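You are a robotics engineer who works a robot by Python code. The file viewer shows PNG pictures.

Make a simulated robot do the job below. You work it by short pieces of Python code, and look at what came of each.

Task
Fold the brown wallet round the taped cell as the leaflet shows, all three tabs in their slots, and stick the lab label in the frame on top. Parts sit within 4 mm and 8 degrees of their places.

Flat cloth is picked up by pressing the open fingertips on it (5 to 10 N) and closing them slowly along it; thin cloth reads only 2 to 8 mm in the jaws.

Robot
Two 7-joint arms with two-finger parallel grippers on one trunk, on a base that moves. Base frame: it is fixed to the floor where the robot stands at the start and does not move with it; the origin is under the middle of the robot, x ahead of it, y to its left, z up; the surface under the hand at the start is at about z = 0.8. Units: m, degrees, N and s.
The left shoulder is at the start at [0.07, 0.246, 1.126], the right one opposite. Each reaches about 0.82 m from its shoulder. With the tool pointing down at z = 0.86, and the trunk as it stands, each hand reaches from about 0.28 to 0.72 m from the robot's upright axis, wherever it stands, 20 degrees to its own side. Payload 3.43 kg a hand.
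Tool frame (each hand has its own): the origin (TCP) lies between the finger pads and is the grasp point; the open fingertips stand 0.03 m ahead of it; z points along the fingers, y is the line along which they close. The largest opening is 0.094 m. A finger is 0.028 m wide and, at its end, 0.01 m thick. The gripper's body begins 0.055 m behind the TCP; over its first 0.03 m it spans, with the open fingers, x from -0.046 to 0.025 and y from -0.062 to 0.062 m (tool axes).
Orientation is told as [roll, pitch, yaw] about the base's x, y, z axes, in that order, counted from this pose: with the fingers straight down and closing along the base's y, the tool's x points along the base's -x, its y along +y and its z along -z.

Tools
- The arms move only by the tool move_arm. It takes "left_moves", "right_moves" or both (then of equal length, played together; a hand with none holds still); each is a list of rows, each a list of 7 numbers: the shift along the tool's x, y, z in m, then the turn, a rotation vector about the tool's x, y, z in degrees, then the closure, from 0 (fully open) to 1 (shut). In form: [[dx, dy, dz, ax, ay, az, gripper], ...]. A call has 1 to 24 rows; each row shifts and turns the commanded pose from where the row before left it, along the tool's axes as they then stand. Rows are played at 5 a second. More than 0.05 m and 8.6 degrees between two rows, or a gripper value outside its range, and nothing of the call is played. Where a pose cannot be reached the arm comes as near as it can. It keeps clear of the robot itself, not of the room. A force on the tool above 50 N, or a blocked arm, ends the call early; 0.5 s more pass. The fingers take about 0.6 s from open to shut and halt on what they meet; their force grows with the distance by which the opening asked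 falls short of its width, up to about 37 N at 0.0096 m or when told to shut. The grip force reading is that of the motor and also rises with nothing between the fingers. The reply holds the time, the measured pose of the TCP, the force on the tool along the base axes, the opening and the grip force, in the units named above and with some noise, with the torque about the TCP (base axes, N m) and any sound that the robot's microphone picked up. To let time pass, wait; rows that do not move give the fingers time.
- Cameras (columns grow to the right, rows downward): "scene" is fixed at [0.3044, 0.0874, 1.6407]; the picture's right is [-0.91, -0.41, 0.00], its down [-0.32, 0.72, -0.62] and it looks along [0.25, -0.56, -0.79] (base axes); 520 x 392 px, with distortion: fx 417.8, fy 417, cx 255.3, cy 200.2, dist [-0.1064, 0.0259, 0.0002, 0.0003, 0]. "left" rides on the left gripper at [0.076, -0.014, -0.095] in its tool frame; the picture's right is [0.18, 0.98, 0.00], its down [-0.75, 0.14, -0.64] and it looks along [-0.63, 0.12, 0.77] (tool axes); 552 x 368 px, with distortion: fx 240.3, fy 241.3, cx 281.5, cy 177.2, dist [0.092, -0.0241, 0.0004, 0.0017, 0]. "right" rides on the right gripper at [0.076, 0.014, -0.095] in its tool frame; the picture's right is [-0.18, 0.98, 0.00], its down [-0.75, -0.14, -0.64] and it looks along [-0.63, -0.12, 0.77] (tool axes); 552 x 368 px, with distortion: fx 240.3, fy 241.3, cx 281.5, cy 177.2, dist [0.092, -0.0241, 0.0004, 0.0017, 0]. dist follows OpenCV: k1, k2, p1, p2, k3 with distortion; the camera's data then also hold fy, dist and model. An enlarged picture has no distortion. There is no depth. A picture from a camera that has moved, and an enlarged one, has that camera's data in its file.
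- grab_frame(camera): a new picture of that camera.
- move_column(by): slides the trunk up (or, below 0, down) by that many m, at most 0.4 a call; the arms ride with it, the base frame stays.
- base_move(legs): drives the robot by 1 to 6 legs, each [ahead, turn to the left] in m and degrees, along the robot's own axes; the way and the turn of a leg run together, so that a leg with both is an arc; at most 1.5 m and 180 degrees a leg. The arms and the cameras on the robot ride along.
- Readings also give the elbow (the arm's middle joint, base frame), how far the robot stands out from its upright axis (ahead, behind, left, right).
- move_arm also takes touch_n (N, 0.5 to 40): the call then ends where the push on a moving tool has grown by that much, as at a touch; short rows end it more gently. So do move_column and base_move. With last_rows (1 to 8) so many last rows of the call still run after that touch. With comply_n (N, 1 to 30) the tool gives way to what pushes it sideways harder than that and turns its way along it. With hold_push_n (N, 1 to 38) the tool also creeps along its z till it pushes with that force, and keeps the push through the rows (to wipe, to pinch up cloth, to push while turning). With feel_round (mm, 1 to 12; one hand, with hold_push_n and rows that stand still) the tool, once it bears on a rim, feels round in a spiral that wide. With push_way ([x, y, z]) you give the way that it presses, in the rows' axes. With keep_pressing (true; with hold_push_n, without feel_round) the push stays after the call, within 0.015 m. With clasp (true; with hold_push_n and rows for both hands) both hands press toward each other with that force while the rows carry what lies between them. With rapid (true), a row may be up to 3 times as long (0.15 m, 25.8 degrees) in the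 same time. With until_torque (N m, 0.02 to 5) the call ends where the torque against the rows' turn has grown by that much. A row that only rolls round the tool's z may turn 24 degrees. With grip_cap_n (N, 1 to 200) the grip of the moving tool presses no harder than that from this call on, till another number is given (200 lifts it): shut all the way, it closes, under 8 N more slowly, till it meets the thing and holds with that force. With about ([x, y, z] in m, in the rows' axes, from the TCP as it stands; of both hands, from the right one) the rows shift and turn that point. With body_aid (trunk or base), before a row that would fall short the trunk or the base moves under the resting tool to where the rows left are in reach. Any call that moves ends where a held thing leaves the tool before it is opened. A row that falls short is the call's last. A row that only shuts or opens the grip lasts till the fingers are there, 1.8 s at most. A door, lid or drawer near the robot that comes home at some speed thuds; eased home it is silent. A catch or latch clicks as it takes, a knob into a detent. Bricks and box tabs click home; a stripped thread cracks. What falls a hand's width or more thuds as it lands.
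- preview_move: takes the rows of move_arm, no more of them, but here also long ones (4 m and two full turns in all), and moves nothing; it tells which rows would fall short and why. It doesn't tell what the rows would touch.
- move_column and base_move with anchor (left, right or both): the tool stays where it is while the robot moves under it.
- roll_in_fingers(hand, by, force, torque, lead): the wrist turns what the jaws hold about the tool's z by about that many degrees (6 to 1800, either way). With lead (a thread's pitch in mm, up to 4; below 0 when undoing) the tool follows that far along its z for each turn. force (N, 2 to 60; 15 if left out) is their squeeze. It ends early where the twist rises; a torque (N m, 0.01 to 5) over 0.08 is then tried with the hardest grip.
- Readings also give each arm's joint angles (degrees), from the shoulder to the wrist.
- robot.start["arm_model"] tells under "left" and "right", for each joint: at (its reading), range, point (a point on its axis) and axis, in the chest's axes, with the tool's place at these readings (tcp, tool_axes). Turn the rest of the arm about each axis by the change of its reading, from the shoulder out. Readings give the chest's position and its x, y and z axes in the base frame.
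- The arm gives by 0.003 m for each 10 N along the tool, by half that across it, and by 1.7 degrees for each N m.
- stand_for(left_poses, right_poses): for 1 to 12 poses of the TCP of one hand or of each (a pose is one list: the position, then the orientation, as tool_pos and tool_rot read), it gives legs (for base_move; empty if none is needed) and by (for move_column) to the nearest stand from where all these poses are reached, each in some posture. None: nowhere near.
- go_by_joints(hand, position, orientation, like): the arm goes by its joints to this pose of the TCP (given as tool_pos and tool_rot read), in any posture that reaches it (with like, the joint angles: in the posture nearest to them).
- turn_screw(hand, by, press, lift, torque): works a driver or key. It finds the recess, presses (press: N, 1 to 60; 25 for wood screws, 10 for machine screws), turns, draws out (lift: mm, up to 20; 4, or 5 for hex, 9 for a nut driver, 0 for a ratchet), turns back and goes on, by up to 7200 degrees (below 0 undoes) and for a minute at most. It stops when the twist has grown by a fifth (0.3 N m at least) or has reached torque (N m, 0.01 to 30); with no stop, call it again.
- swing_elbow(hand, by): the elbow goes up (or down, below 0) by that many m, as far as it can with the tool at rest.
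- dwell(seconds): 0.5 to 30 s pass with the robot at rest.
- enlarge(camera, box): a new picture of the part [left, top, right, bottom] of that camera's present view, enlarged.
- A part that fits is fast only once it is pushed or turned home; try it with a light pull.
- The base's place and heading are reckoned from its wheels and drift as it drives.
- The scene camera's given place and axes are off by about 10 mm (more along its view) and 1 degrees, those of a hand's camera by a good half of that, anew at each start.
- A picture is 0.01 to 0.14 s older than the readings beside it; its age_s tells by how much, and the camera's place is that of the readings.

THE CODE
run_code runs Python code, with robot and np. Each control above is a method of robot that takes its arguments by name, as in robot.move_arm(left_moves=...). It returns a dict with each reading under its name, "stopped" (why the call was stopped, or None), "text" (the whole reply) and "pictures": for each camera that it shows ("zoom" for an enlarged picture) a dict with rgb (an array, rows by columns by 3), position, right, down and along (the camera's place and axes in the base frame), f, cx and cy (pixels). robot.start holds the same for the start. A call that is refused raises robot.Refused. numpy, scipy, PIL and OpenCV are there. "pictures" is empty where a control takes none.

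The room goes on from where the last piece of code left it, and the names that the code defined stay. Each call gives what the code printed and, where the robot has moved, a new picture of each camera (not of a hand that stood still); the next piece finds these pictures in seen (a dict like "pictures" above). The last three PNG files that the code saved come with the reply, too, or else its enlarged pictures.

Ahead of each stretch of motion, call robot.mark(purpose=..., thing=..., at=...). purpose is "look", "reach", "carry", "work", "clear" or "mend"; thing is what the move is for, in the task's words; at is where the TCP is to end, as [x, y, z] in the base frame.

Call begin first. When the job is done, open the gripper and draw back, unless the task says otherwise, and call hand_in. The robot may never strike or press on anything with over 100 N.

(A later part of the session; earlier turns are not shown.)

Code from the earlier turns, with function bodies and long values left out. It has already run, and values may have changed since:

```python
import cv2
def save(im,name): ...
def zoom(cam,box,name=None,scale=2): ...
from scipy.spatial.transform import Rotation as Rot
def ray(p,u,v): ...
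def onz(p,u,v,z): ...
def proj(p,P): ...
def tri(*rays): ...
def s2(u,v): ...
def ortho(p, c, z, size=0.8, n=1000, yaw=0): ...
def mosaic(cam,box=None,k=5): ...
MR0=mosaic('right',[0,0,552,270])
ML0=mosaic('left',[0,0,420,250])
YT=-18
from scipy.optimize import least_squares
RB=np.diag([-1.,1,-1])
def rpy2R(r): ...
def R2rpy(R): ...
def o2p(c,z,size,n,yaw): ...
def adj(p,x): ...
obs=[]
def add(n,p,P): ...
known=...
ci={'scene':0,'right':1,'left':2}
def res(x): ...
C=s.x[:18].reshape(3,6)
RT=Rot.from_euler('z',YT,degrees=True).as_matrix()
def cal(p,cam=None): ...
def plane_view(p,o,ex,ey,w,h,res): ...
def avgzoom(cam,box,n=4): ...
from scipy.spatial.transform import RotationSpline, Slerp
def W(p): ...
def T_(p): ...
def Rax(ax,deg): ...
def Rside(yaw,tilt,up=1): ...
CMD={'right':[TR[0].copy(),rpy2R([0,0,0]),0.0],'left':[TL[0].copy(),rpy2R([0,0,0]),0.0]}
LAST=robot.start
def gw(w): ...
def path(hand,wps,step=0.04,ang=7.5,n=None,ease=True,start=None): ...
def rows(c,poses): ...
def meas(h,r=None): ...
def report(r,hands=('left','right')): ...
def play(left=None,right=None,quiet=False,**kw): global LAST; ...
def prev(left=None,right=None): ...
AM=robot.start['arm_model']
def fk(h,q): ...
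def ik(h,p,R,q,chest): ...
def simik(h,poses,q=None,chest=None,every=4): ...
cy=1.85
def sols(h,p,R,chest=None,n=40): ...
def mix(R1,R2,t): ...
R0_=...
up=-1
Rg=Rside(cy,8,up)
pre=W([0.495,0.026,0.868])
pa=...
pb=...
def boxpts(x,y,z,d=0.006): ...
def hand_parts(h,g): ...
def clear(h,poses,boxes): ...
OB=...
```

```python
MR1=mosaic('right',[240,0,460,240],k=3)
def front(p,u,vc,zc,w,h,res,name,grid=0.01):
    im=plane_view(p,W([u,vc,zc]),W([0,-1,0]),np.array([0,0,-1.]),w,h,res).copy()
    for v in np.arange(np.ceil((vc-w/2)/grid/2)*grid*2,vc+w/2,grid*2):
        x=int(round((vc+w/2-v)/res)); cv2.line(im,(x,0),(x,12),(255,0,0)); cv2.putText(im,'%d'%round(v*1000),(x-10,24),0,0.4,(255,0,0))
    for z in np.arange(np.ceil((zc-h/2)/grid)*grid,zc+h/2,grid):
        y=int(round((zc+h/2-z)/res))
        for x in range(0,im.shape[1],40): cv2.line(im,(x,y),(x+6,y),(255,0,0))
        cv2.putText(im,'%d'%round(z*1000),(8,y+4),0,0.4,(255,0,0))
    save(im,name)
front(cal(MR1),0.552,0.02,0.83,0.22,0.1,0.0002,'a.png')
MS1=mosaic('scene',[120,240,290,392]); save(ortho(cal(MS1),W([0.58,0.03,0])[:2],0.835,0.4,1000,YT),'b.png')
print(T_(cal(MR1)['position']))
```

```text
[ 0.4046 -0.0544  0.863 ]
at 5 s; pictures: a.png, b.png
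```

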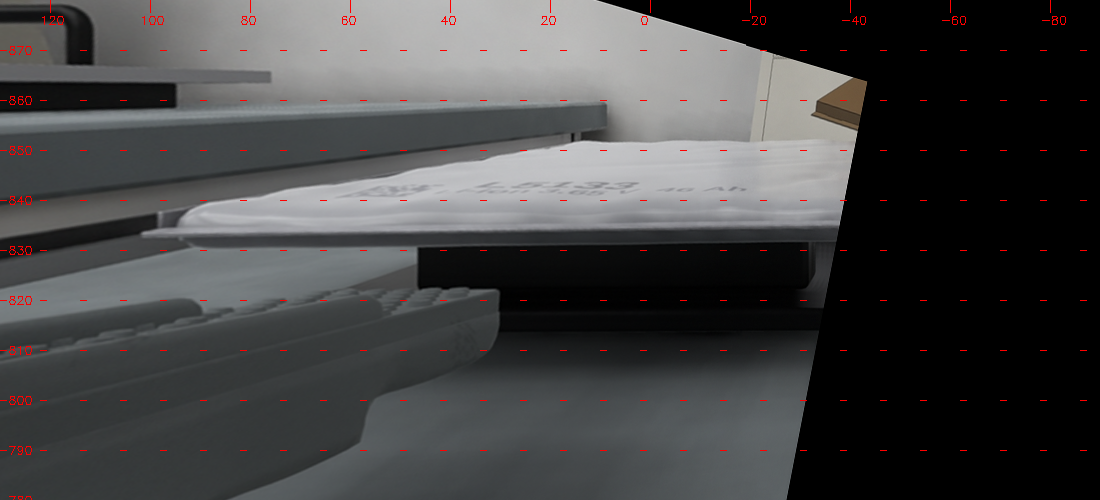

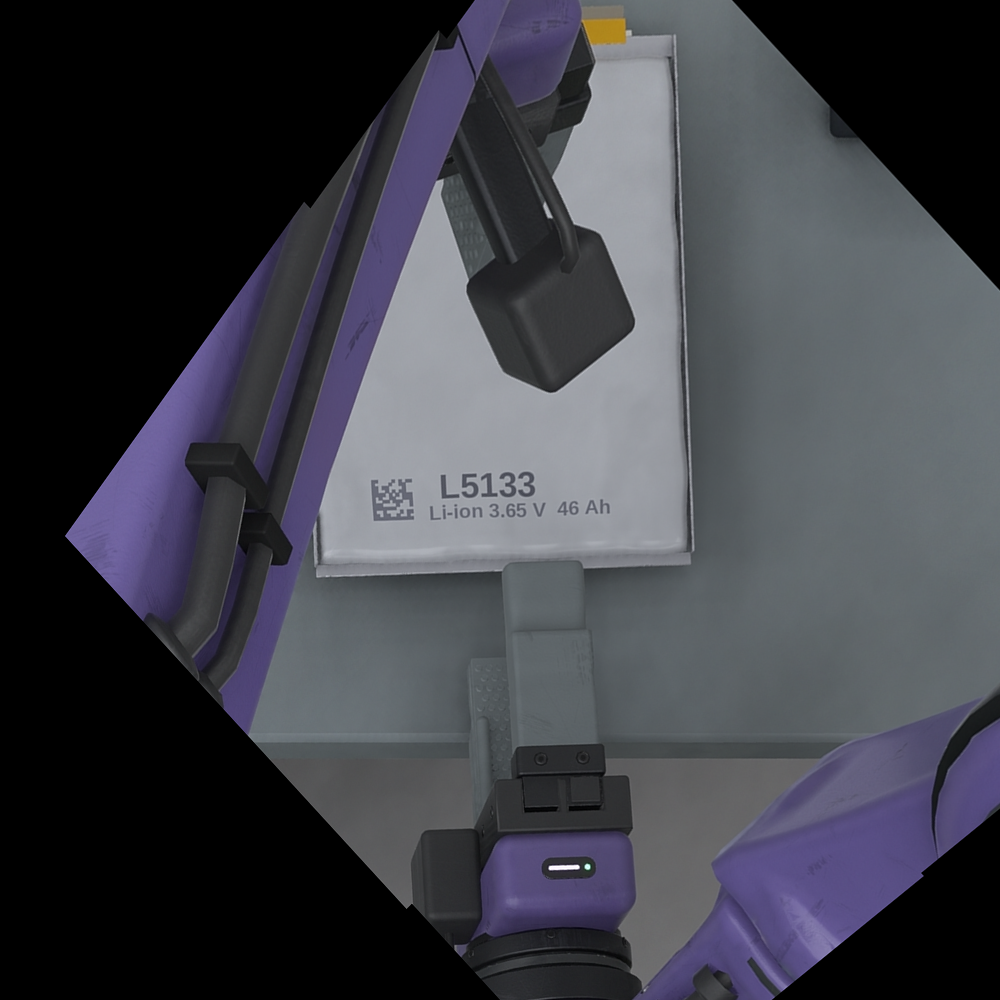

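```python
Rg=Rside(cy,7,-1)
pa=path('right',[(W([0.515,0.0266,0.8555]),Rg,gw(0.058)),(W([0.545,0.0275,0.852]),Rg,gw(0.0565)),(W([0.576,0.0285,0.852]),Rg,gw(0.0565))],step=0.014)
clear('right',pa,OB); prev(right=pa)
r=play(right=pa,touch_n=6)
```

```text
{'table': (0.0083, 'f+', 4), 'cell': (0.0011, 'f+', 7), 'disp': (0.1734, 'f-', 7), 'label': (0.1797, 'f-', 7)}
every row is in reach
t 8.6 stopped: None ["right joints allow a turn about the tool's z of: [360.0, -40.0]"]
  right uvz [0.5749 0.0283 0.8513] err mm [-1.1 -0.2 -0.7] deg [-0.   0.2 -0.2] F [ 0.2 -0.   0.2] M [ 0.03  0.03 -0.01] w 0.0563 0.0 q [109.5, -7.4, 19.7, 106.9, -3.2, 106.9, -139.6] elb [ 0.39 -0.08  1.19]
at 9 s; pictures: scene, right
```

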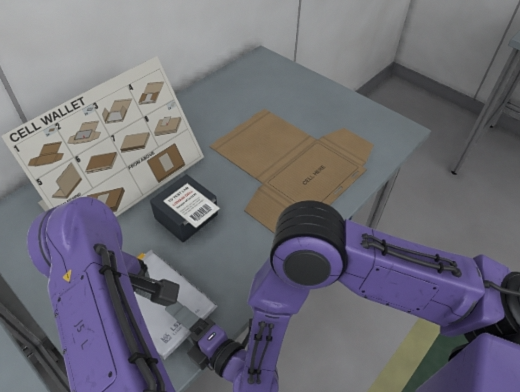

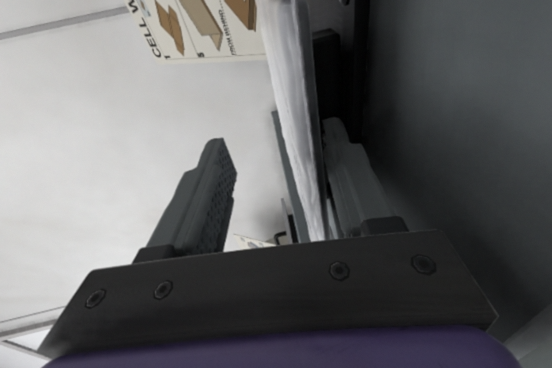

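```python
robot.mark(purpose='carry',thing='taped cell',at=list(W([0.57,0.0285,0.90])))
p0=CMD['right'][0]
pa=[[p0+[0,0,dz],Rg,g] for g,dz in ((gw(.046),0),(gw(.036),0),(gw(.026),0),(gw(.016),0.001),(gw(.006),0.002),(1,0.002),(1,0.002))]
pa+=path('right',[(W([0.572,0.0285,0.885]),Rside(cy,3,-1),1)],step=0.012,start=pa[-1])
r=play(right=pa)
```

```text
t 12.9 stopped: None ["right joints allow a turn about the tool's z of: [360.0, -40.0]"]
  right uvz [0.5714 0.0294 0.885 ] err mm [-0.6  0.9  0. ] deg [-0.   0.1  0.1] F [-0.8 -0.7 -7.6] M [-0.03  0.58 -0.03] w 0.0153 37.0 q [114.5, -9.9, 19.4, 110.5, -2.9, 110.5, -139.5] elb [ 0.38 -0.07  1.21]
at 13 s; pictures: scene, right
```

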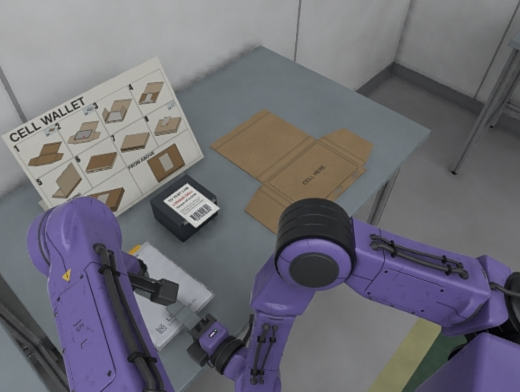

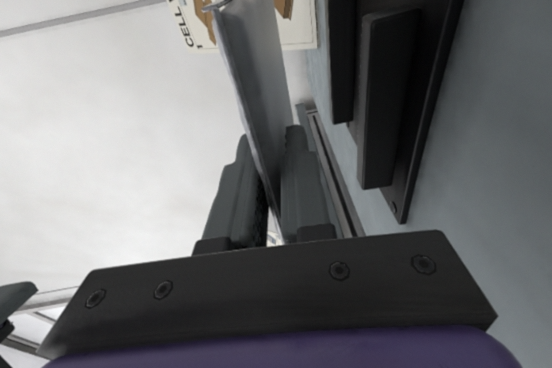

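```python
MR2=mosaic('right',[170,0,400,250],k=3)
def toolview(p,h,x,name,yc=0,zc=0.03,w=0.1,hh=0.2,res=0.0002):
    t,R=meas(h)
    im=plane_view(p,t+R@[x,yc,zc],R[:,2],R[:,1],hh,w,res).copy()
    for z in np.arange(zc-hh/2,zc+hh/2,0.01):
        i=int(round((z-zc+hh/2)/res)); cv2.putText(im,'%d'%round(z*1000),(i+2,12),0,0.4,(255,0,0))
        for y in np.arange(yc-w/2,yc+w/2,0.01):
            j=int(round((y-yc+w/2)/res)); cv2.circle(im,(i,j),1,(255,255,0)); cv2.putText(im,'%d'%round(y*1000),(2,j+4),0,0.4,(255,0,0))
    save(im,name)
toolview(cal(MR2),'right',0.014,'a.png')
save(np.rot90(MR2['rgb'][60:850,580:1200],-1),'b.png')
zoom('left',[60,0,330,180],'c.png');
```

```text
at 13 s; pictures: a.png, b.png, c.png
```

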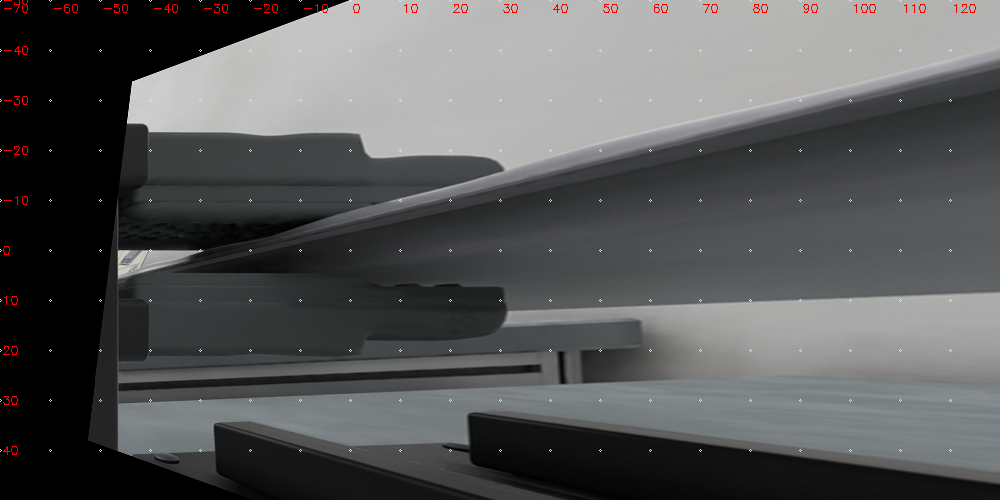

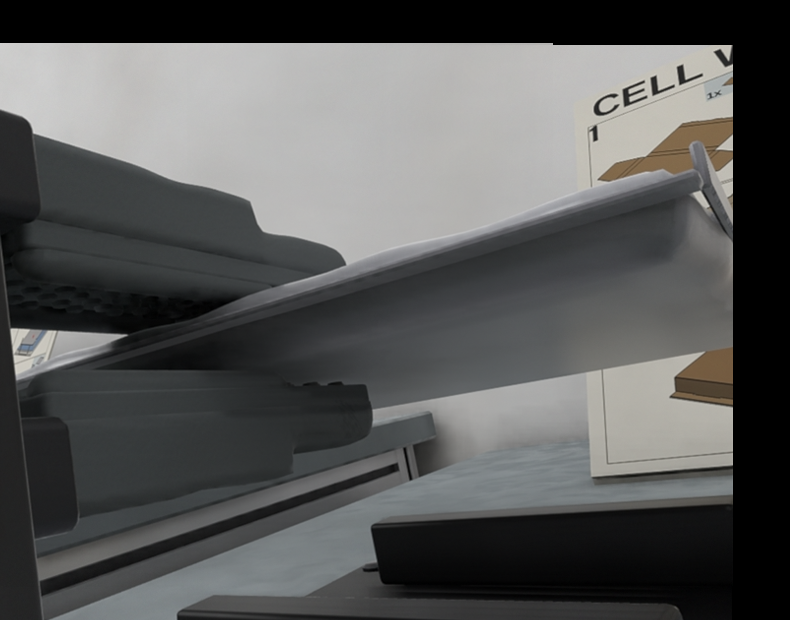

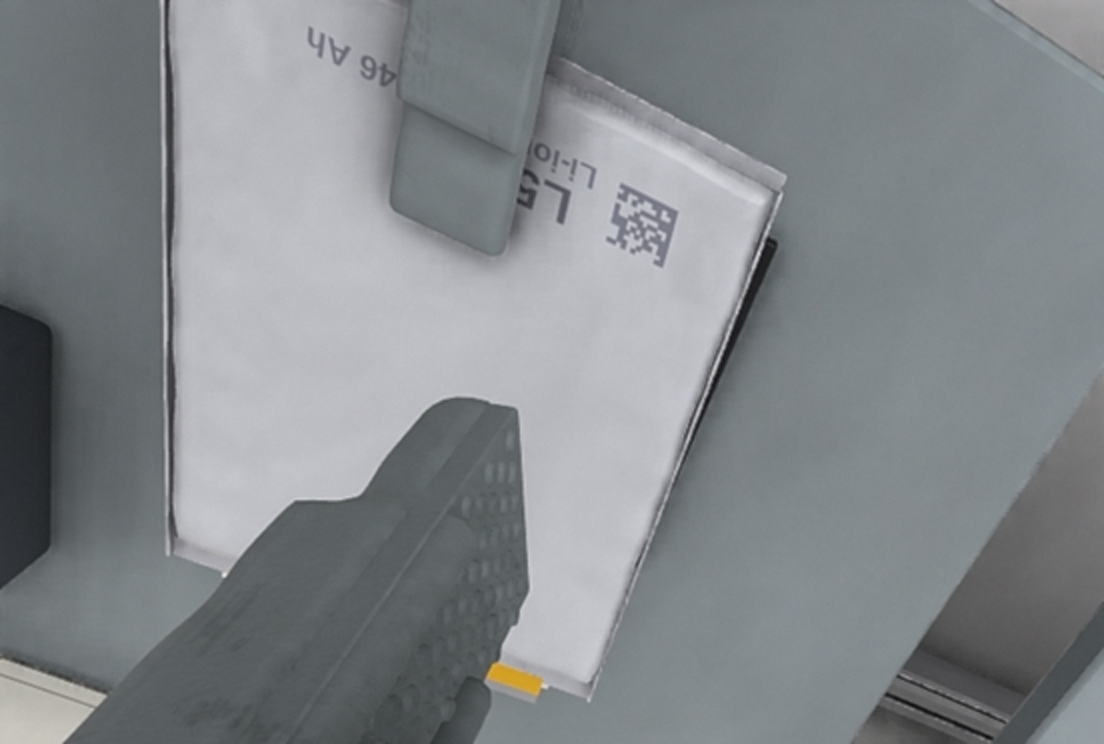

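```python
robot.mark(purpose='carry',thing='taped cell',at=list(W([0.648,-0.594,0.865])))
pa=path('right',[(np.array([0.53,-0.135,0.925]),Rside(50,5,-1),1),(np.array([0.425,-0.14,0.93]),Rside(107,8,-1),1)],ang=6.5)
prev(right=pa); print(len(pa))
r=play(right=pa); print(r['stands out'],r['robot x, y, heading'])
```

```text
every row is in reach
18
t 17.3 stopped: None ["right joints allow a turn about the tool's z of: [120.0, -100.0]"]
  right uvz [0.4487 0.0005 0.9311] err mm [1.3 2.3 1.1] deg [-0.3 -0.4 -0.1] F [-0.1  0.1 -7.4] M [-0.56 -0.16  0.04] w 0.0156 36.7 q [126.3, 2.9, -11.7, 112.5, -134.1, 111.2, -113.6] elb [ 0.39 -0.16  1.27]
[0.617, 0.272, 0.312, 0.38] [0.0015, 0.0014, 0.1]
at 17 s; pictures: scene, right
```

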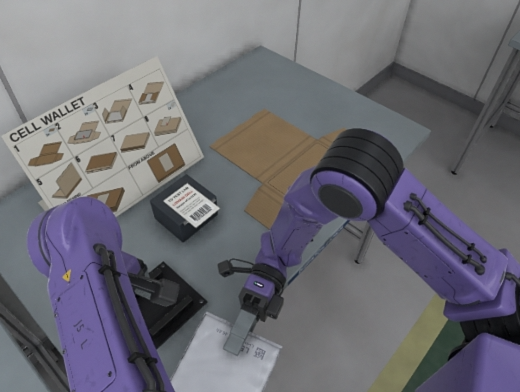

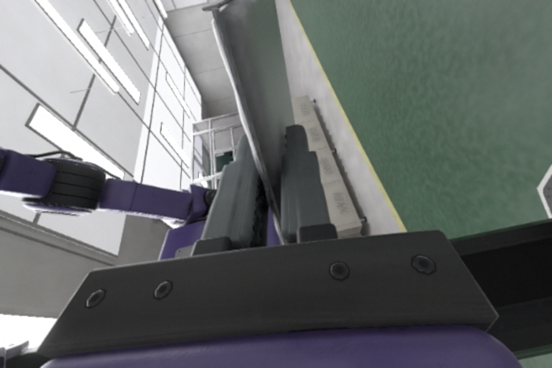

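```python
r=robot.base_move(legs=[[0,-81.7],[0.515,0],[0,63.3]]); LAST=r; print(r['text'])
for h in CMD: CMD[h][0],CMD[h][1]=meas(h)
report(r)
```

```text
clock: 26.9
left_tool_pos: [0.5696, -0.7453, 1.0965]
left_tool_rot: [0.0, 0.0, -20.9]
left_contact_force: [-0.4, 0.3, 0.4]
left_torque: [0.0, 0.01, 0.0]
left_gripper_width: 0.0942
left_grasp_force: 0.1
left_joint angles: [132.7, -14.6, 37.1, 49.9, 13.4, -101.1, 69.0]
left_elbow: [0.3847, -0.4605, 1.2966]
right_tool_pos: [0.4098, -0.7876, 0.93]
right_tool_rot: [-82.1, 0.0, 158.2]
right_contact_force: [0.6, 0.1, -7.4]
right_torque: [-0.58, 0.22, 0.02]
right_gripper_width: 0.0156
right_grasp_force: 36.8
right_joint angles: [126.0, 3.4, -11.4, 112.3, -134.4, 111.3, -113.5]
right_elbow: [0.2616, -0.8715, 1.2724]
trunk travel left (down, up): [-0.705, 0.135]
robot x, y, heading: [0.058, -0.5066, -20.7]
stands out: [0.617, 0.272, 0.312, 0.38]
chest position: [0.0602, -0.5076, 1.1251]
chest axes: [[0.9348, -0.3551, -0.0008], [0.3551, 0.9348, 0.0004], [0.0006, -0.0007, 1.0]]
t 26.9 stopped: None []
  left uvz [ 0.772  -0.5328  1.0965] err mm [0. 0. 0.] deg [0. 0. 0.] F [-0.5  0.2  0.4] M [-0.    0.01  0.  ] w 0.0942 0.1 q [132.7, -14.6, 37.1, 49.9, 13.4, -101.1, 69.0] elb [ 0.51 -0.32  1.3 ]
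  right uvz [ 0.6331 -0.6224  0.93  ] err mm [0. 0. 0.] deg [0. 0. 0.] F [ 0.5  0.3 -7.4] M [-0.62  0.03  0.02] w 0.0156 36.8 q [126.0, 3.4, -11.4, 112.3, -134.4, 111.3, -113.5] elb [ 0.52 -0.75  1.27]
at 27 s; pictures: scene, right, left
```

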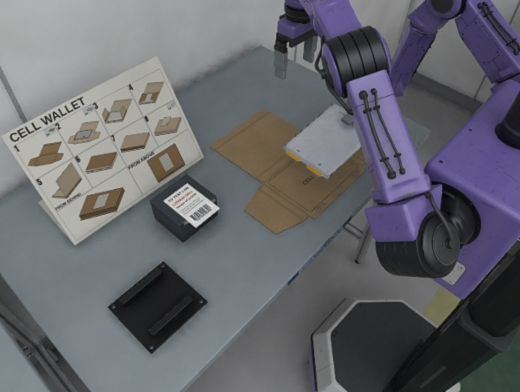

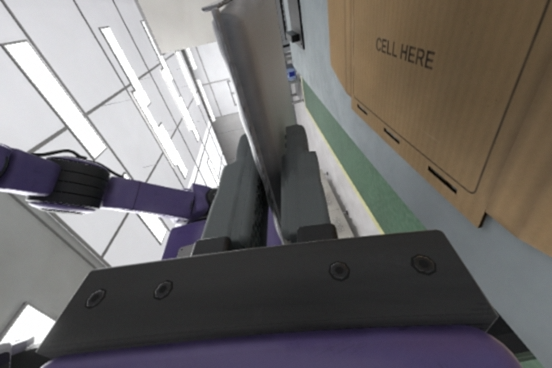

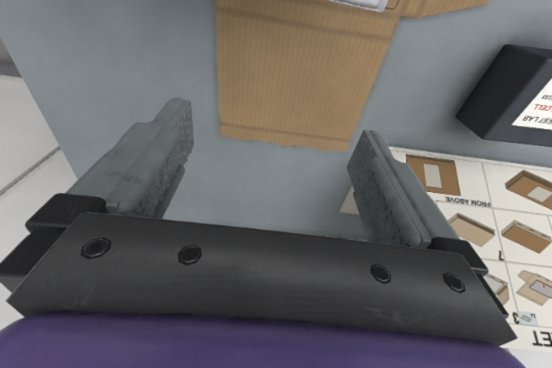

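```python
MS3=mosaic('scene',[200,90,390,240]); MR3=mosaic('right',[200,0,552,250],k=3); ML3=mosaic('left',[200,0,552,170],k=3)
POSE3={h:meas(h) for h in CMD}
print(MS3['position'],MS3['right'])
def top(p,uc,vc,z,size,name=None,n=1000,grid=0.02):
    im=ortho(p,W([uc,vc,0])[:2],z,size,n,YT).copy(); res=size/n
    if grid:
        us=np.arange(np.ceil((uc-size/2)/grid)*grid,uc+size/2,grid); vs=np.arange(np.ceil((vc-size/2)/grid)*grid,vc+size/2,grid)
        for u in us:
            j=int(round(n/2-(u-uc)/res)); cv2.putText(im,'%d'%round(u*1000),(2,j+4),0,0.35,(255,255,0))
            for v in vs: cv2.circle(im,(int(round(n/2-(v-vc)/res)),j),1,(255,0,0),-1)
        for v in vs: cv2.putText(im,'%d'%round(v*1000),(int(round(n/2-(v-vc)/res))-18,10),0,0.35,(255,255,0))
    if name: save(im,name)
    return o2p(W([uc,vc,0])[:2],z,size,n,YT)
f3=top(cal(MS3),0.74,-0.5,0.803,0.5,'a.png');top(cal(MR3),0.74,-0.5,0.803,0.5,'b.png');top(cal(ML3),0.74,-0.5,0.803,0.5,'c.png');
```

```text
[0.3044 0.0874 1.6407] [-0.9124 -0.4092  0.    ]
at 27 s; pictures: a.png, b.png, c.png
```

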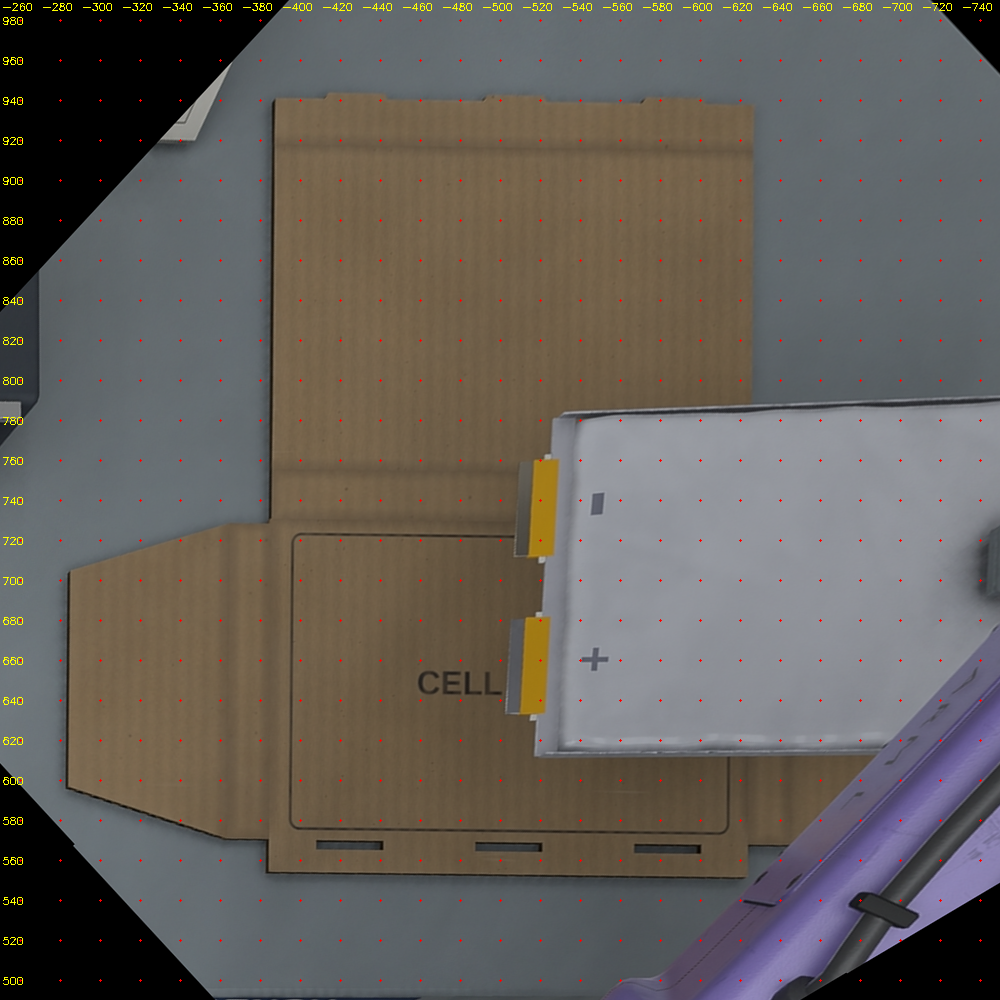

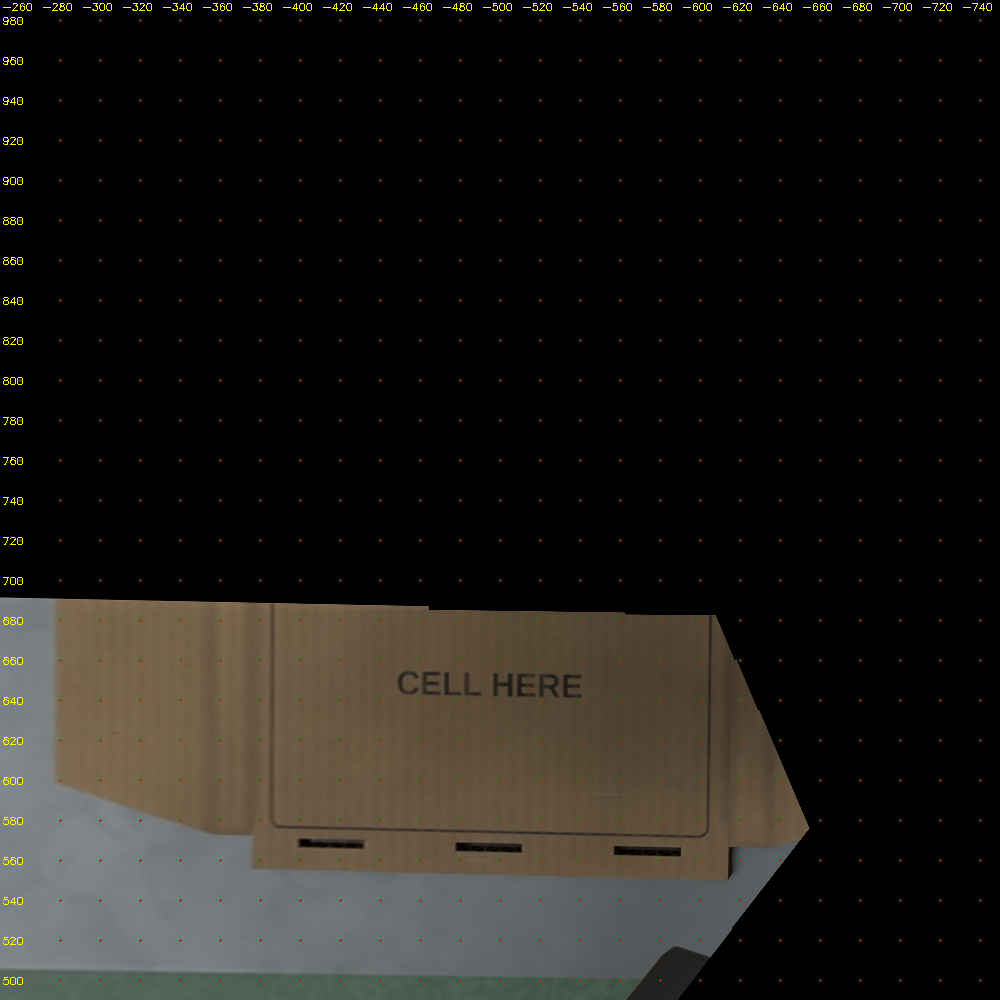

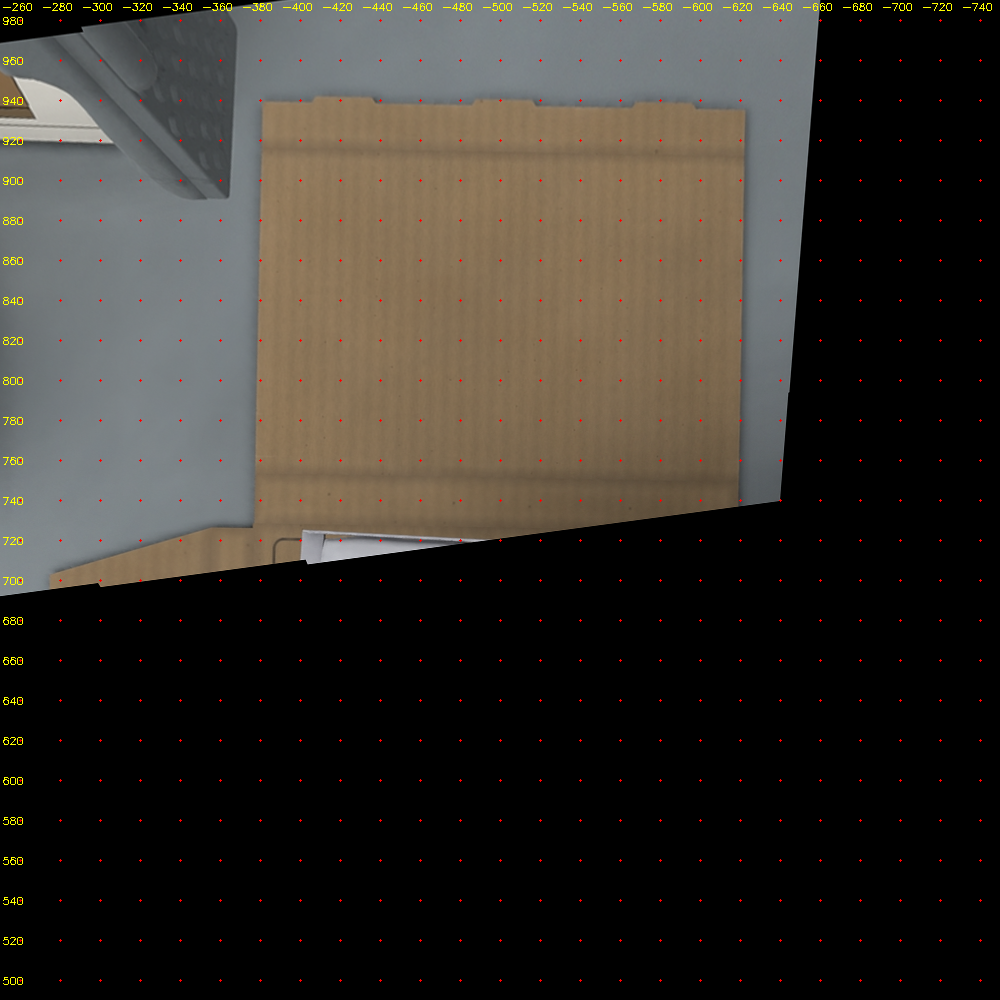

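```python
for p in (MR3,ML3): p['ep']=1
for n,a,b,c in [('w_lidL',None,None,(264,101)),('w_cL',None,None,(253,528)),('w_flL1',None,None,(50,573)),('w_lidR',(754,105),None,(746,110)),('w_dot',(666,146),None,(657,151)),('w_dot2',(346,488),None,(329,494)),
   ('w_flL2',None,(54,782),None),('w_txt',None,(581,697),None),('w_s1',None,(363,840),None),('w_s2',None,(521,844),None),('w_s3',(700,845),(680,848),None),('w_bR',(748,877),(728,879),None),('w_bL',None,(252,868),None)]:
    for p,q in ((MS3,a),(MR3,b),(ML3,c)):
        if q: add(n,p,f3(*q))
add('e_bl',MR1,np.zeros(3)); obs[-1]=('e_bl',MR1,proj(cal(MR1),W([0.552,0.13-141*0.0002,0.88-232*0.0002])))
# the top views above were drawn with the corrected cameras: redo those pixels
for i,(n,p,uv) in enumerate(obs):
    if any(p is q for q in (MS3,MR3,ML3)): obs[i]=(n,p,proj(cal(p),onz(p,*uv,0.803)))
names=sorted({o[0] for o in obs})
P0=np.array([tri(*[ray(cal(p),*uv) for m,p,uv in obs if m==n])[0] for n in names])
def odo(p,o):
    R=Rot.from_euler('z',o[2]).as_matrix(); c=np.array([0.47,-0.68,0]); q=dict(p)
    q.update(position=R@(p['position']-c)+c+[o[0],o[1],0],right=R@p['right'],down=R@p['down'],along=R@p['along']); return q
views=[MR0,ML0,MR1,MR3,ML3]
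def res(x):
    C=x[:18].reshape(3,6); o=x[18:21]; V=x[21:51].reshape(5,6); P=x[51:].reshape(-1,3); r=[]
    for n,p,uv in obs:
        q=adj(p,C[ci[p['cam']]]+sum(V[i] for i,v in enumerate(views) if v is p)); q=q if p.get('ep') else odo(q,o)
        r+=list((proj(q,P[names.index(n)])-uv)/1.5)
    for p,uv,T,q in known: r+=list((proj(adj(p,C[ci[p['cam']]]),T[0]+T[1]@q)-uv)/(10 if p['cam']!='scene' else 5))
    for g in 'wlce':
        z=np.array([P[i,2] for i,n in enumerate(names) if n[0]==g]); r+=list((z-z.mean())/0.0007)
    for i,s in enumerate([1,.55,.55]): r+=list(C[i,:3]/(0.008*s))+list(C[i,3:]/np.radians(0.8*s))
    r+=list((V[:,:3]/0.0005).ravel())+list((V[:,3:]/0.001).ravel())
    return np.array(r)
s=least_squares(res,np.r_[C.ravel(),np.zeros(33),P0.ravel()],x_scale=0.01); print(s.cost)
C=s.x[:18].reshape(3,6); ODO=s.x[18:21]; print(C[:,:3],np.degrees(C[:,3:]),ODO)
CAL={k:C[i].copy() for k,i in ci.items()}
def cal(p,cam=None):
    cam=cam or p['cam']; q=adj(p,CAL[cam]); return odo(q,ODO) if cam=='scene' else q
PTS=dict(zip(names,s.x[51:].reshape(-1,3)))
d=PTS['w_lidL']-PTS['w_bL']+PTS['w_lidR']-PTS['w_bR']; YT=np.degrees(np.arctan2(d[1],d[0])); print(YT); RT=Rot.from_euler('z',YT,degrees=True).as_matrix()
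for n in names: print(n,T_(PTS[n]))
t,R=meas('right')
def intool(p,uv,t,R,y=0):
    o,d=ray(p,*uv); o=R.T@(o-t); d=R.T@d; return o+d*(y-o[1])/d[1]
im=plane_view(cal(MS3),t+R@[0,0,0.09],-R[:,2],-R[:,0],0.25,0.2,0.00025); save(im,'a.png'); print(T_(t),RT.T@R)
```

```text
12.429347628862546
[[ 0.0044  0.0072 -0.0122]
 [ 0.0023 -0.003  -0.    ]
 [ 0.0044  0.0024  0.0042]] [[ 0.9573  0.3589 -0.3013]
 [ 0.1923 -0.0262  0.1724]
 [-0.3667 -0.2347  0.2337]] [ 0.0019  0.0099 -0.0077]
-19.274377794647613
c_L [0.5824 0.0774 0.8392]
c_h [0.5772 0.0103 0.8389]
c_qr [0.5732 0.1045 0.8386]
c_qr2 [0.5903 0.0891 0.8387]
e_bl [0.5526 0.1262 0.8338]
e_br [ 0.5591 -0.0236  0.8341]
e_tr [ 0.7718 -0.0149  0.834 ]
l_bl [ 0.717  -0.1097  0.8759]
l_br [ 0.7177 -0.1863  0.8758]
l_tl [ 0.8315 -0.1087  0.8764]
l_tr [ 0.8327 -0.1852  0.8762]
w_bL [ 0.5631 -0.3623  0.8035]
w_bR [ 0.5633 -0.6023  0.8033]
w_cL [ 0.7376 -0.3614  0.8037]
w_cR [ 0.7372 -0.6025  0.8035]
w_dot [ 0.9296 -0.5586  0.8034]
w_dot2 [ 0.7552 -0.3988  0.8035]
w_flL1 [ 0.7128 -0.2612  0.8034]
w_flL2 [ 0.6039 -0.2613  0.8035]
w_flR1 [ 0.7125 -0.7027  0.8035]
w_lidL [ 0.9511 -0.3618  0.8034]
w_lidR [ 0.9509 -0.6027  0.8034]
w_s1 [ 0.5788 -0.4191  0.8036]
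w_s2 [ 0.5788 -0.4987  0.8036]
w_s3 [ 0.5786 -0.5781  0.8035]
w_txt [ 0.6529 -0.5279  0.8037]
x_leaf [ 0.9352 -0.1111  0.8117]
x_leaf2 [ 0.9338 -0.1636  0.817 ]
x_leaf3 [ 0.9319 -0.2568  0.8173]
[ 0.6468 -0.6082  0.93  ] [[ 0.999  -0.0061  0.0436]
 [-0.0441 -0.1373  0.9895]
 [ 0.     -0.9905 -0.1374]]
at 27 s; pictures: a.png
```

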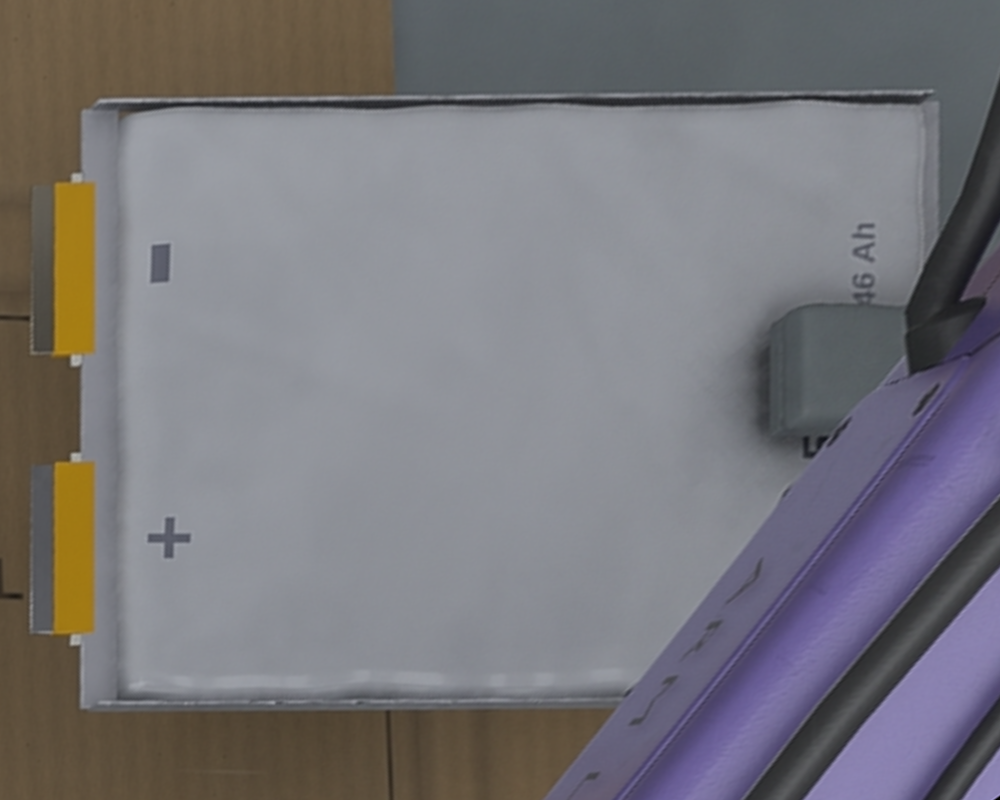

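```python
def Rdown(yaw=0,tu=0,tv=0):
    "fingers down, yaw in bench frame; then tilt about bench u (tu>0: tips toward +v) and v (tv<0: tips toward +u)"
    return RT@Rax([0,1,0],tv)@Rax([1,0,0],tu)@Rax([0,0,1],yaw)@RB
UC,VC=0.6585,-0.4821
Rp=Rside(89.6,12,-1)
# far body edge (tool z 0.192) is to end at v=-0.3815; it stands 1 mm further left while tilted
pp=W([UC,-0.3805-0.192*np.cos(np.radians(12)),0.855])
pr=path('right',[(pp,Rp,1)],step=0.015)
pl=path('left',[(W([0.68,-0.425,0.97]),Rdown(),0.7),(W([UC,-0.412,0.885]),Rdown(),1)],step=0.035)
prev(pl,pr)
robot.mark(purpose='carry',thing='taped cell',at=list(pp-[0,0,0.006]))
r=play(pl,pr)
```

```text
Traceback (most recent call last):
  File "code23", line 10, in <module>
    prev(pl,pr)
    ~~~~^^^^^^^
  File "code11", line 60, in prev
    print(robot.preview_move(**a)['text'])
          ~~~~~~~~~~~~~~~~~~^^^^^
Refused: give rows for one hand, or as many for the one as for the other
at 27 s; pictures: none, as the robot has not moved
```

```python
def prev(left=None,right=None):
    P={h:list(p) for h,p in (('left',left),('right',right)) if p}; n=max(len(p) for p in P.values())
    idx=np.unique(np.linspace(0,n-1,min(24,n)).round().astype(int))
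    t=robot.preview_move(**{h+'_moves':rows(CMD[h],[p[min(i,len(p)-1)] for i in idx]) for h,p in P.items()})['text']; print(n,t); return 'fall short' not in t
if prev(pl,pr): r=play(pl,pr)
```

```text
10 every row is in reach
t 29.6 stopped: None ["left joints allow a turn about the tool's z of: [280.0, -50.0]", "right joints allow a turn about the tool's z of: [110.0, -100.0]"]
  left uvz [ 0.6561 -0.4127  0.8839] err mm [-2.4 -0.7 -1.1] deg [0.  0.  0.1] F [-0.4  0.4 -0.1] M [-0.01 -0.    0.03] w 0.0001 29.0 q [141.1, -6.0, 28.4, 109.6, -12.8, -40.8, 57.6] elb [ 0.5  -0.26  1.33]
  right uvz [ 0.6592 -0.5688  0.8529] err mm [ 0.7 -0.5 -2.1] deg [ 0.1 -0.  -0. ] F [-0.1  0.1 -8.5] M [-0.56  0.03 -0.02] w 0.0156 36.8 q [113.2, -3.8, -8.7, 102.5, -125.1, 106.4, -113.0] elb [ 0.56 -0.7   1.21]
at 30 s; pictures: scene, right, left
```

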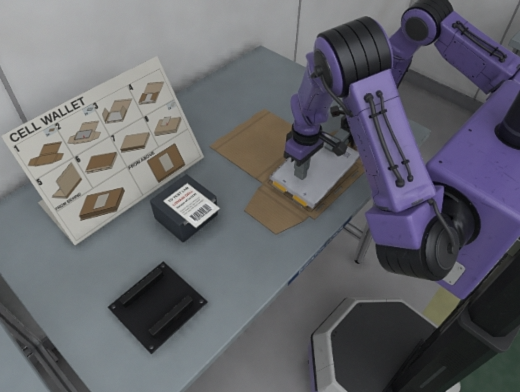

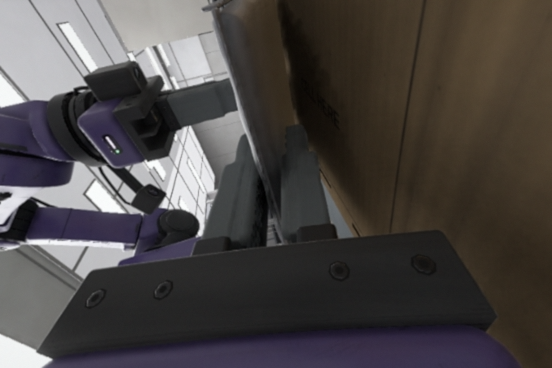

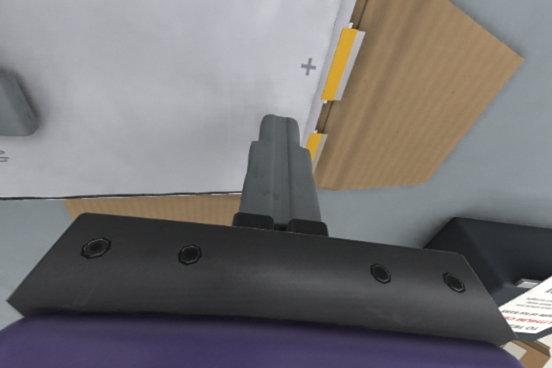

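```python
MS4=mosaic('scene',[235,140,370,240]); ML4=mosaic('left',[250,0,552,210],k=3)
f4=top(cal(MS4),0.66,-0.37,0.8035,0.25,'a.png',grid=0.01);top(cal(ML4),0.66,-0.37,0.8035,0.25,'b.png',grid=0.01);
```

```text
at 30 s; pictures: a.png, b.png
```

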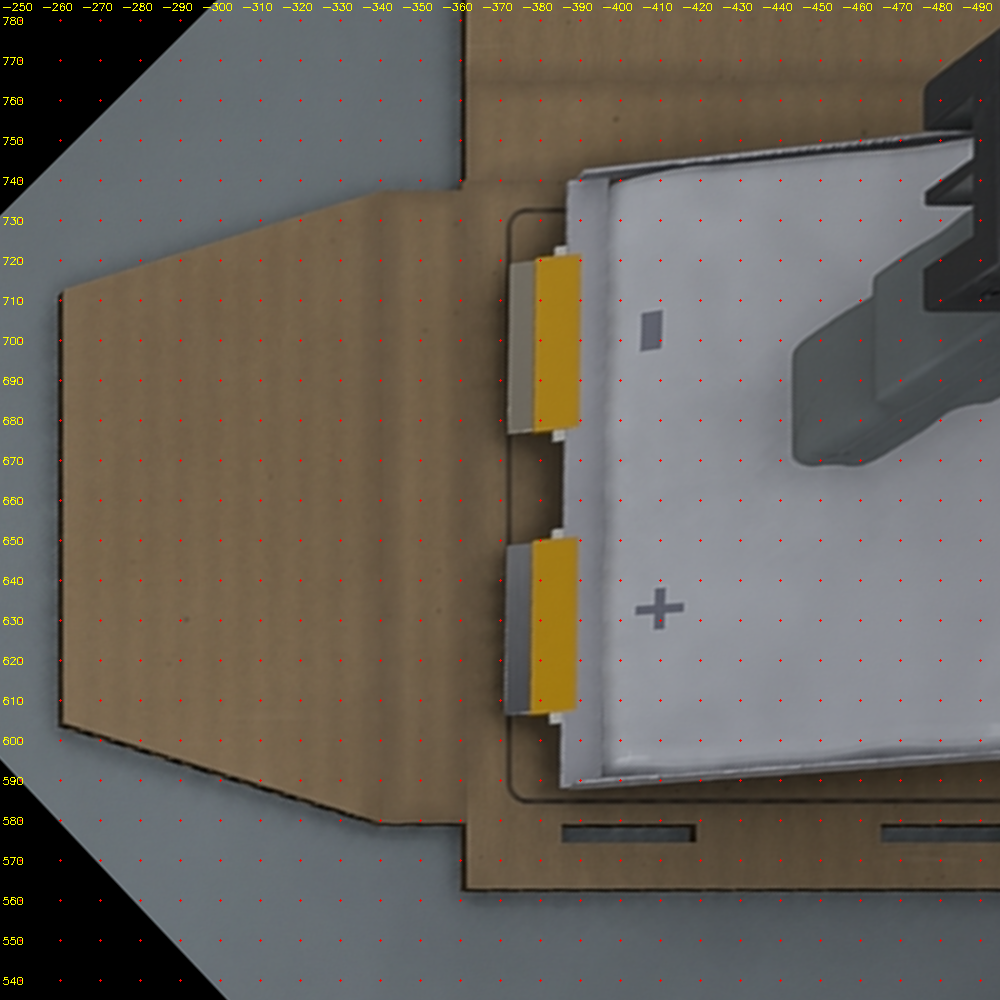

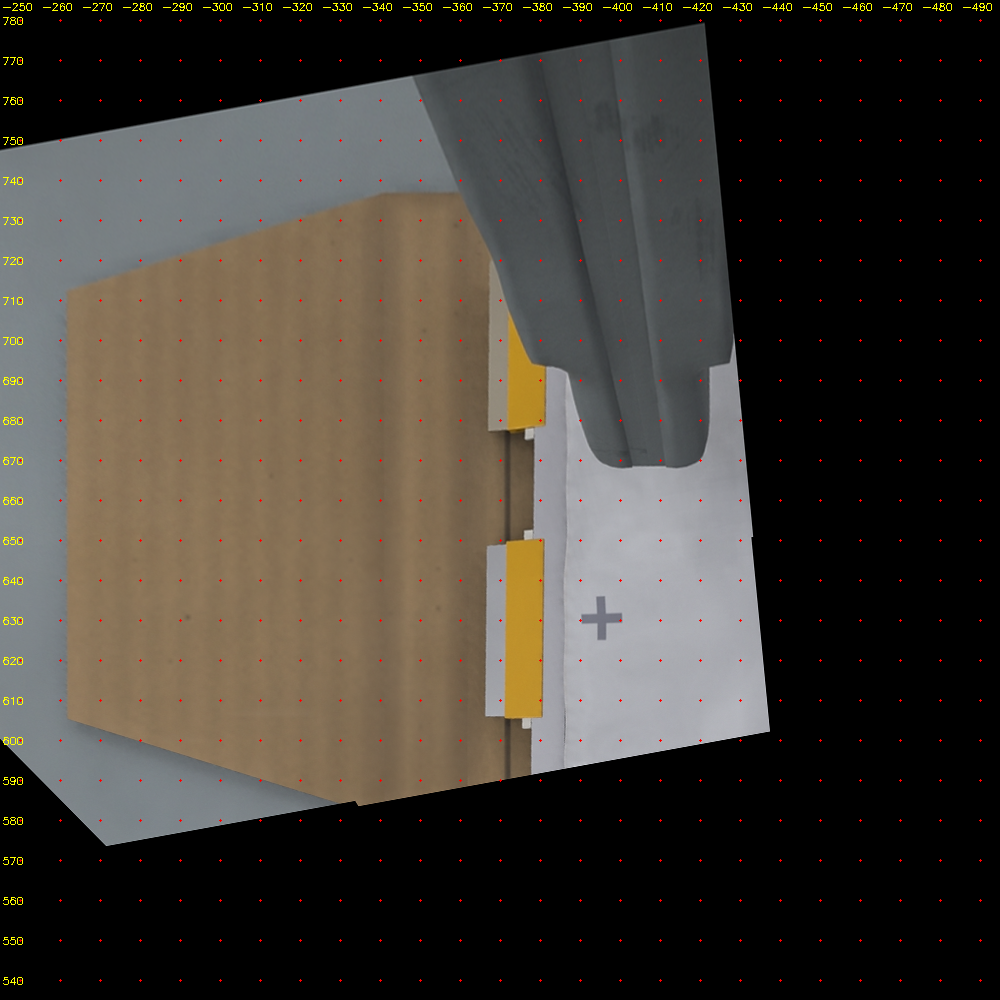

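```python
def tri2(pa_,a,pb_,b,f):
    P,e=tri(*[(p['position'],(f(*q)-p['position'])/np.linalg.norm(f(*q)-p['position'])) for p,q in ((pa_,a),(pb_,b))]); return T_(P),e
for a,b in [((504,714),(485,715)),((506,546),(487,546)),((508,433),(488,430)),((564,485),(534,485)),((660,608),(601,618)),((186,619),(188,617)),((62,290),(67,291))]:
    print(tri2(cal(MS4),a,cal(ML4),b,f4))
```

```text
(array([ 0.6052, -0.3679,  0.808 ]), [0.0005, 0.0005])
(array([ 0.6465, -0.3683,  0.8082]), [0.0002, 0.0002])
(array([ 0.6745, -0.3686,  0.8086]), [0.0003, 0.0003])
(array([ 0.66  , -0.3805,  0.8114]), [0.0001, 0.0001])
(array([ 0.6258, -0.3979,  0.8201]), [0.0003, 0.0003])
(array([ 0.6307, -0.2918,  0.8031]), [0.0002, 0.0002])
(array([ 0.7129, -0.261 ,  0.8027]), [0.0, 0.0])
at 30 s; pictures: none, as the robot has not moved
```

```python
pr=path('right',[(pp+W([-0.0012,-0.0003,-0.004]),Rp,1)],n=4)
pl=path('left',[(W([UC,-0.405,0.8545]),Rdown(),1)],n=5)
r=play(pl,pr)
r=play([CMD['left']]*3,hold_push_n=7,keep_pressing=True)
```

```text
t 31.1 stopped: None ["left joints allow a turn about the tool's z of: [280.0, -40.0]", "right joints allow a turn about the tool's z of: [120.0, -100.0]"]
  left uvz [ 0.6561 -0.4054  0.8557] err mm [-2.4 -0.4  1.2] deg [0.  0.  0.1] F [-0.3 -1.  -0.4] M [ 0.    0.02 -0.02] w 0.0001 28.9 q [137.5, -7.4, 26.0, 109.4, -14.9, -36.2, 56.2] elb [ 0.51 -0.27  1.31]
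  right uvz [ 0.6572 -0.5688  0.8506] err mm [-0.1 -0.1 -0.4] deg [ 0.1 -0.  -0. ] F [ 0.1  0.  -6.7] M [-0.56 -0.04 -0.01] w 0.0156 37.2 q [112.6, -3.7, -8.6, 102.4, -125.0, 106.1, -113.3] elb [ 0.56 -0.7   1.21]
t 32.2 stopped: None ["left joints allow a turn about the tool's z of: [280.0, -40.0]"]
  left uvz [ 0.6567 -0.4062  0.8502] err mm [0. 0. 0.] deg [0. 0. 0.] F [-1.4  0.6  7.4] M [-0.04  0.14 -0.09] w 0.0001 28.5 q [136.7, -7.9, 25.7, 109.0, -15.1, -35.4, 55.9] elb [ 0.52 -0.27  1.32]
at 32 s; pictures: scene, right, left
```

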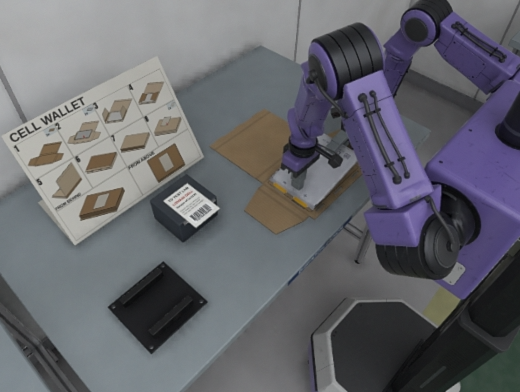

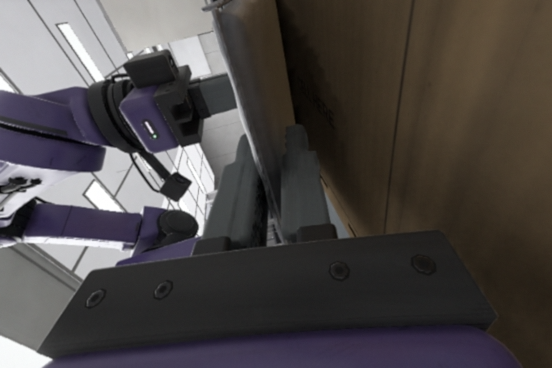

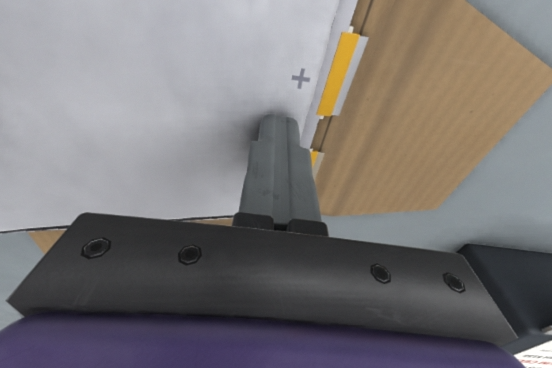

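```python
def tip_pose(R,tip,w,side):
    "TCP pose such that the inner tip edge of the finger on the given tool-y side is at tip (bench)"
    return [W(tip)-R@np.array([0,side*w/2,0.03]),R,gw(w)]
u0=T_(CMD['right'][0])[0]
E0=T_(CMD['right'][0]+Rp@[0,0.0078,-0.017]); print(E0)
pr=[]
for th,w,ez in zip([12,14,17,20,23,26,29,32,34,35],[.019,.024,.030,.036,.042,.048,.054,.058,.058,.058],np.linspace(E0[2]-0.001,0.841,10)):
    ev=-0.389-np.sqrt((E0[1]+0.389)**2+(E0[2]-0.8035)**2-(ez-0.8035)**2); a=np.radians(th)
    pr.append(tip_pose(Rside(89.6,th,-1),[u0,ev+0.047*np.cos(a),ez-0.047*np.sin(a)],w,1))
tip=np.array([u0,ev+0.047*np.cos(a),ez-0.047*np.sin(a)]); print(tip)
robot.mark(purpose='carry',thing='taped cell',at=list(pr[-1][0]))
if prev(right=pr): r=play(right=pr); report(r,['left'])
```

```text
[ 0.6572 -0.5869  0.8469]
[ 0.6573 -0.5496  0.814 ]
10 every row is in reach
t 34.8 stopped: None ["right joints allow a turn about the tool's z of: [50.0, -120.0]"]
  right uvz [ 0.656  -0.5591  0.8545] err mm [-1.2 -1.6 -0.5] deg [-0.  -0.3 -0.2] F [-0.3 -4.7 -3.6] M [ 0.07  0.07 -0.06] w 0.0585 2.1 q [126.7, -12.1, -6.5, 111.7, -114.3, 79.2, -95.1] elb [ 0.53 -0.65  1.27]
t 34.8 stopped: None ["right joints allow a turn about the tool's z of: [50.0, -120.0]"]
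  left uvz [ 0.657  -0.4052  0.8483] err mm [ 0.3  1.  -1.9] deg [-0.1  0.1  0.1] F [-1.4  2.6  6.6] M [-0.    0.1   0.01] w 0.0001 28.7 q [136.3, -8.0, 25.5, 108.9, -15.2, -35.3, 55.9] elb [ 0.52 -0.28  1.31]
at 35 s; pictures: scene, right
```

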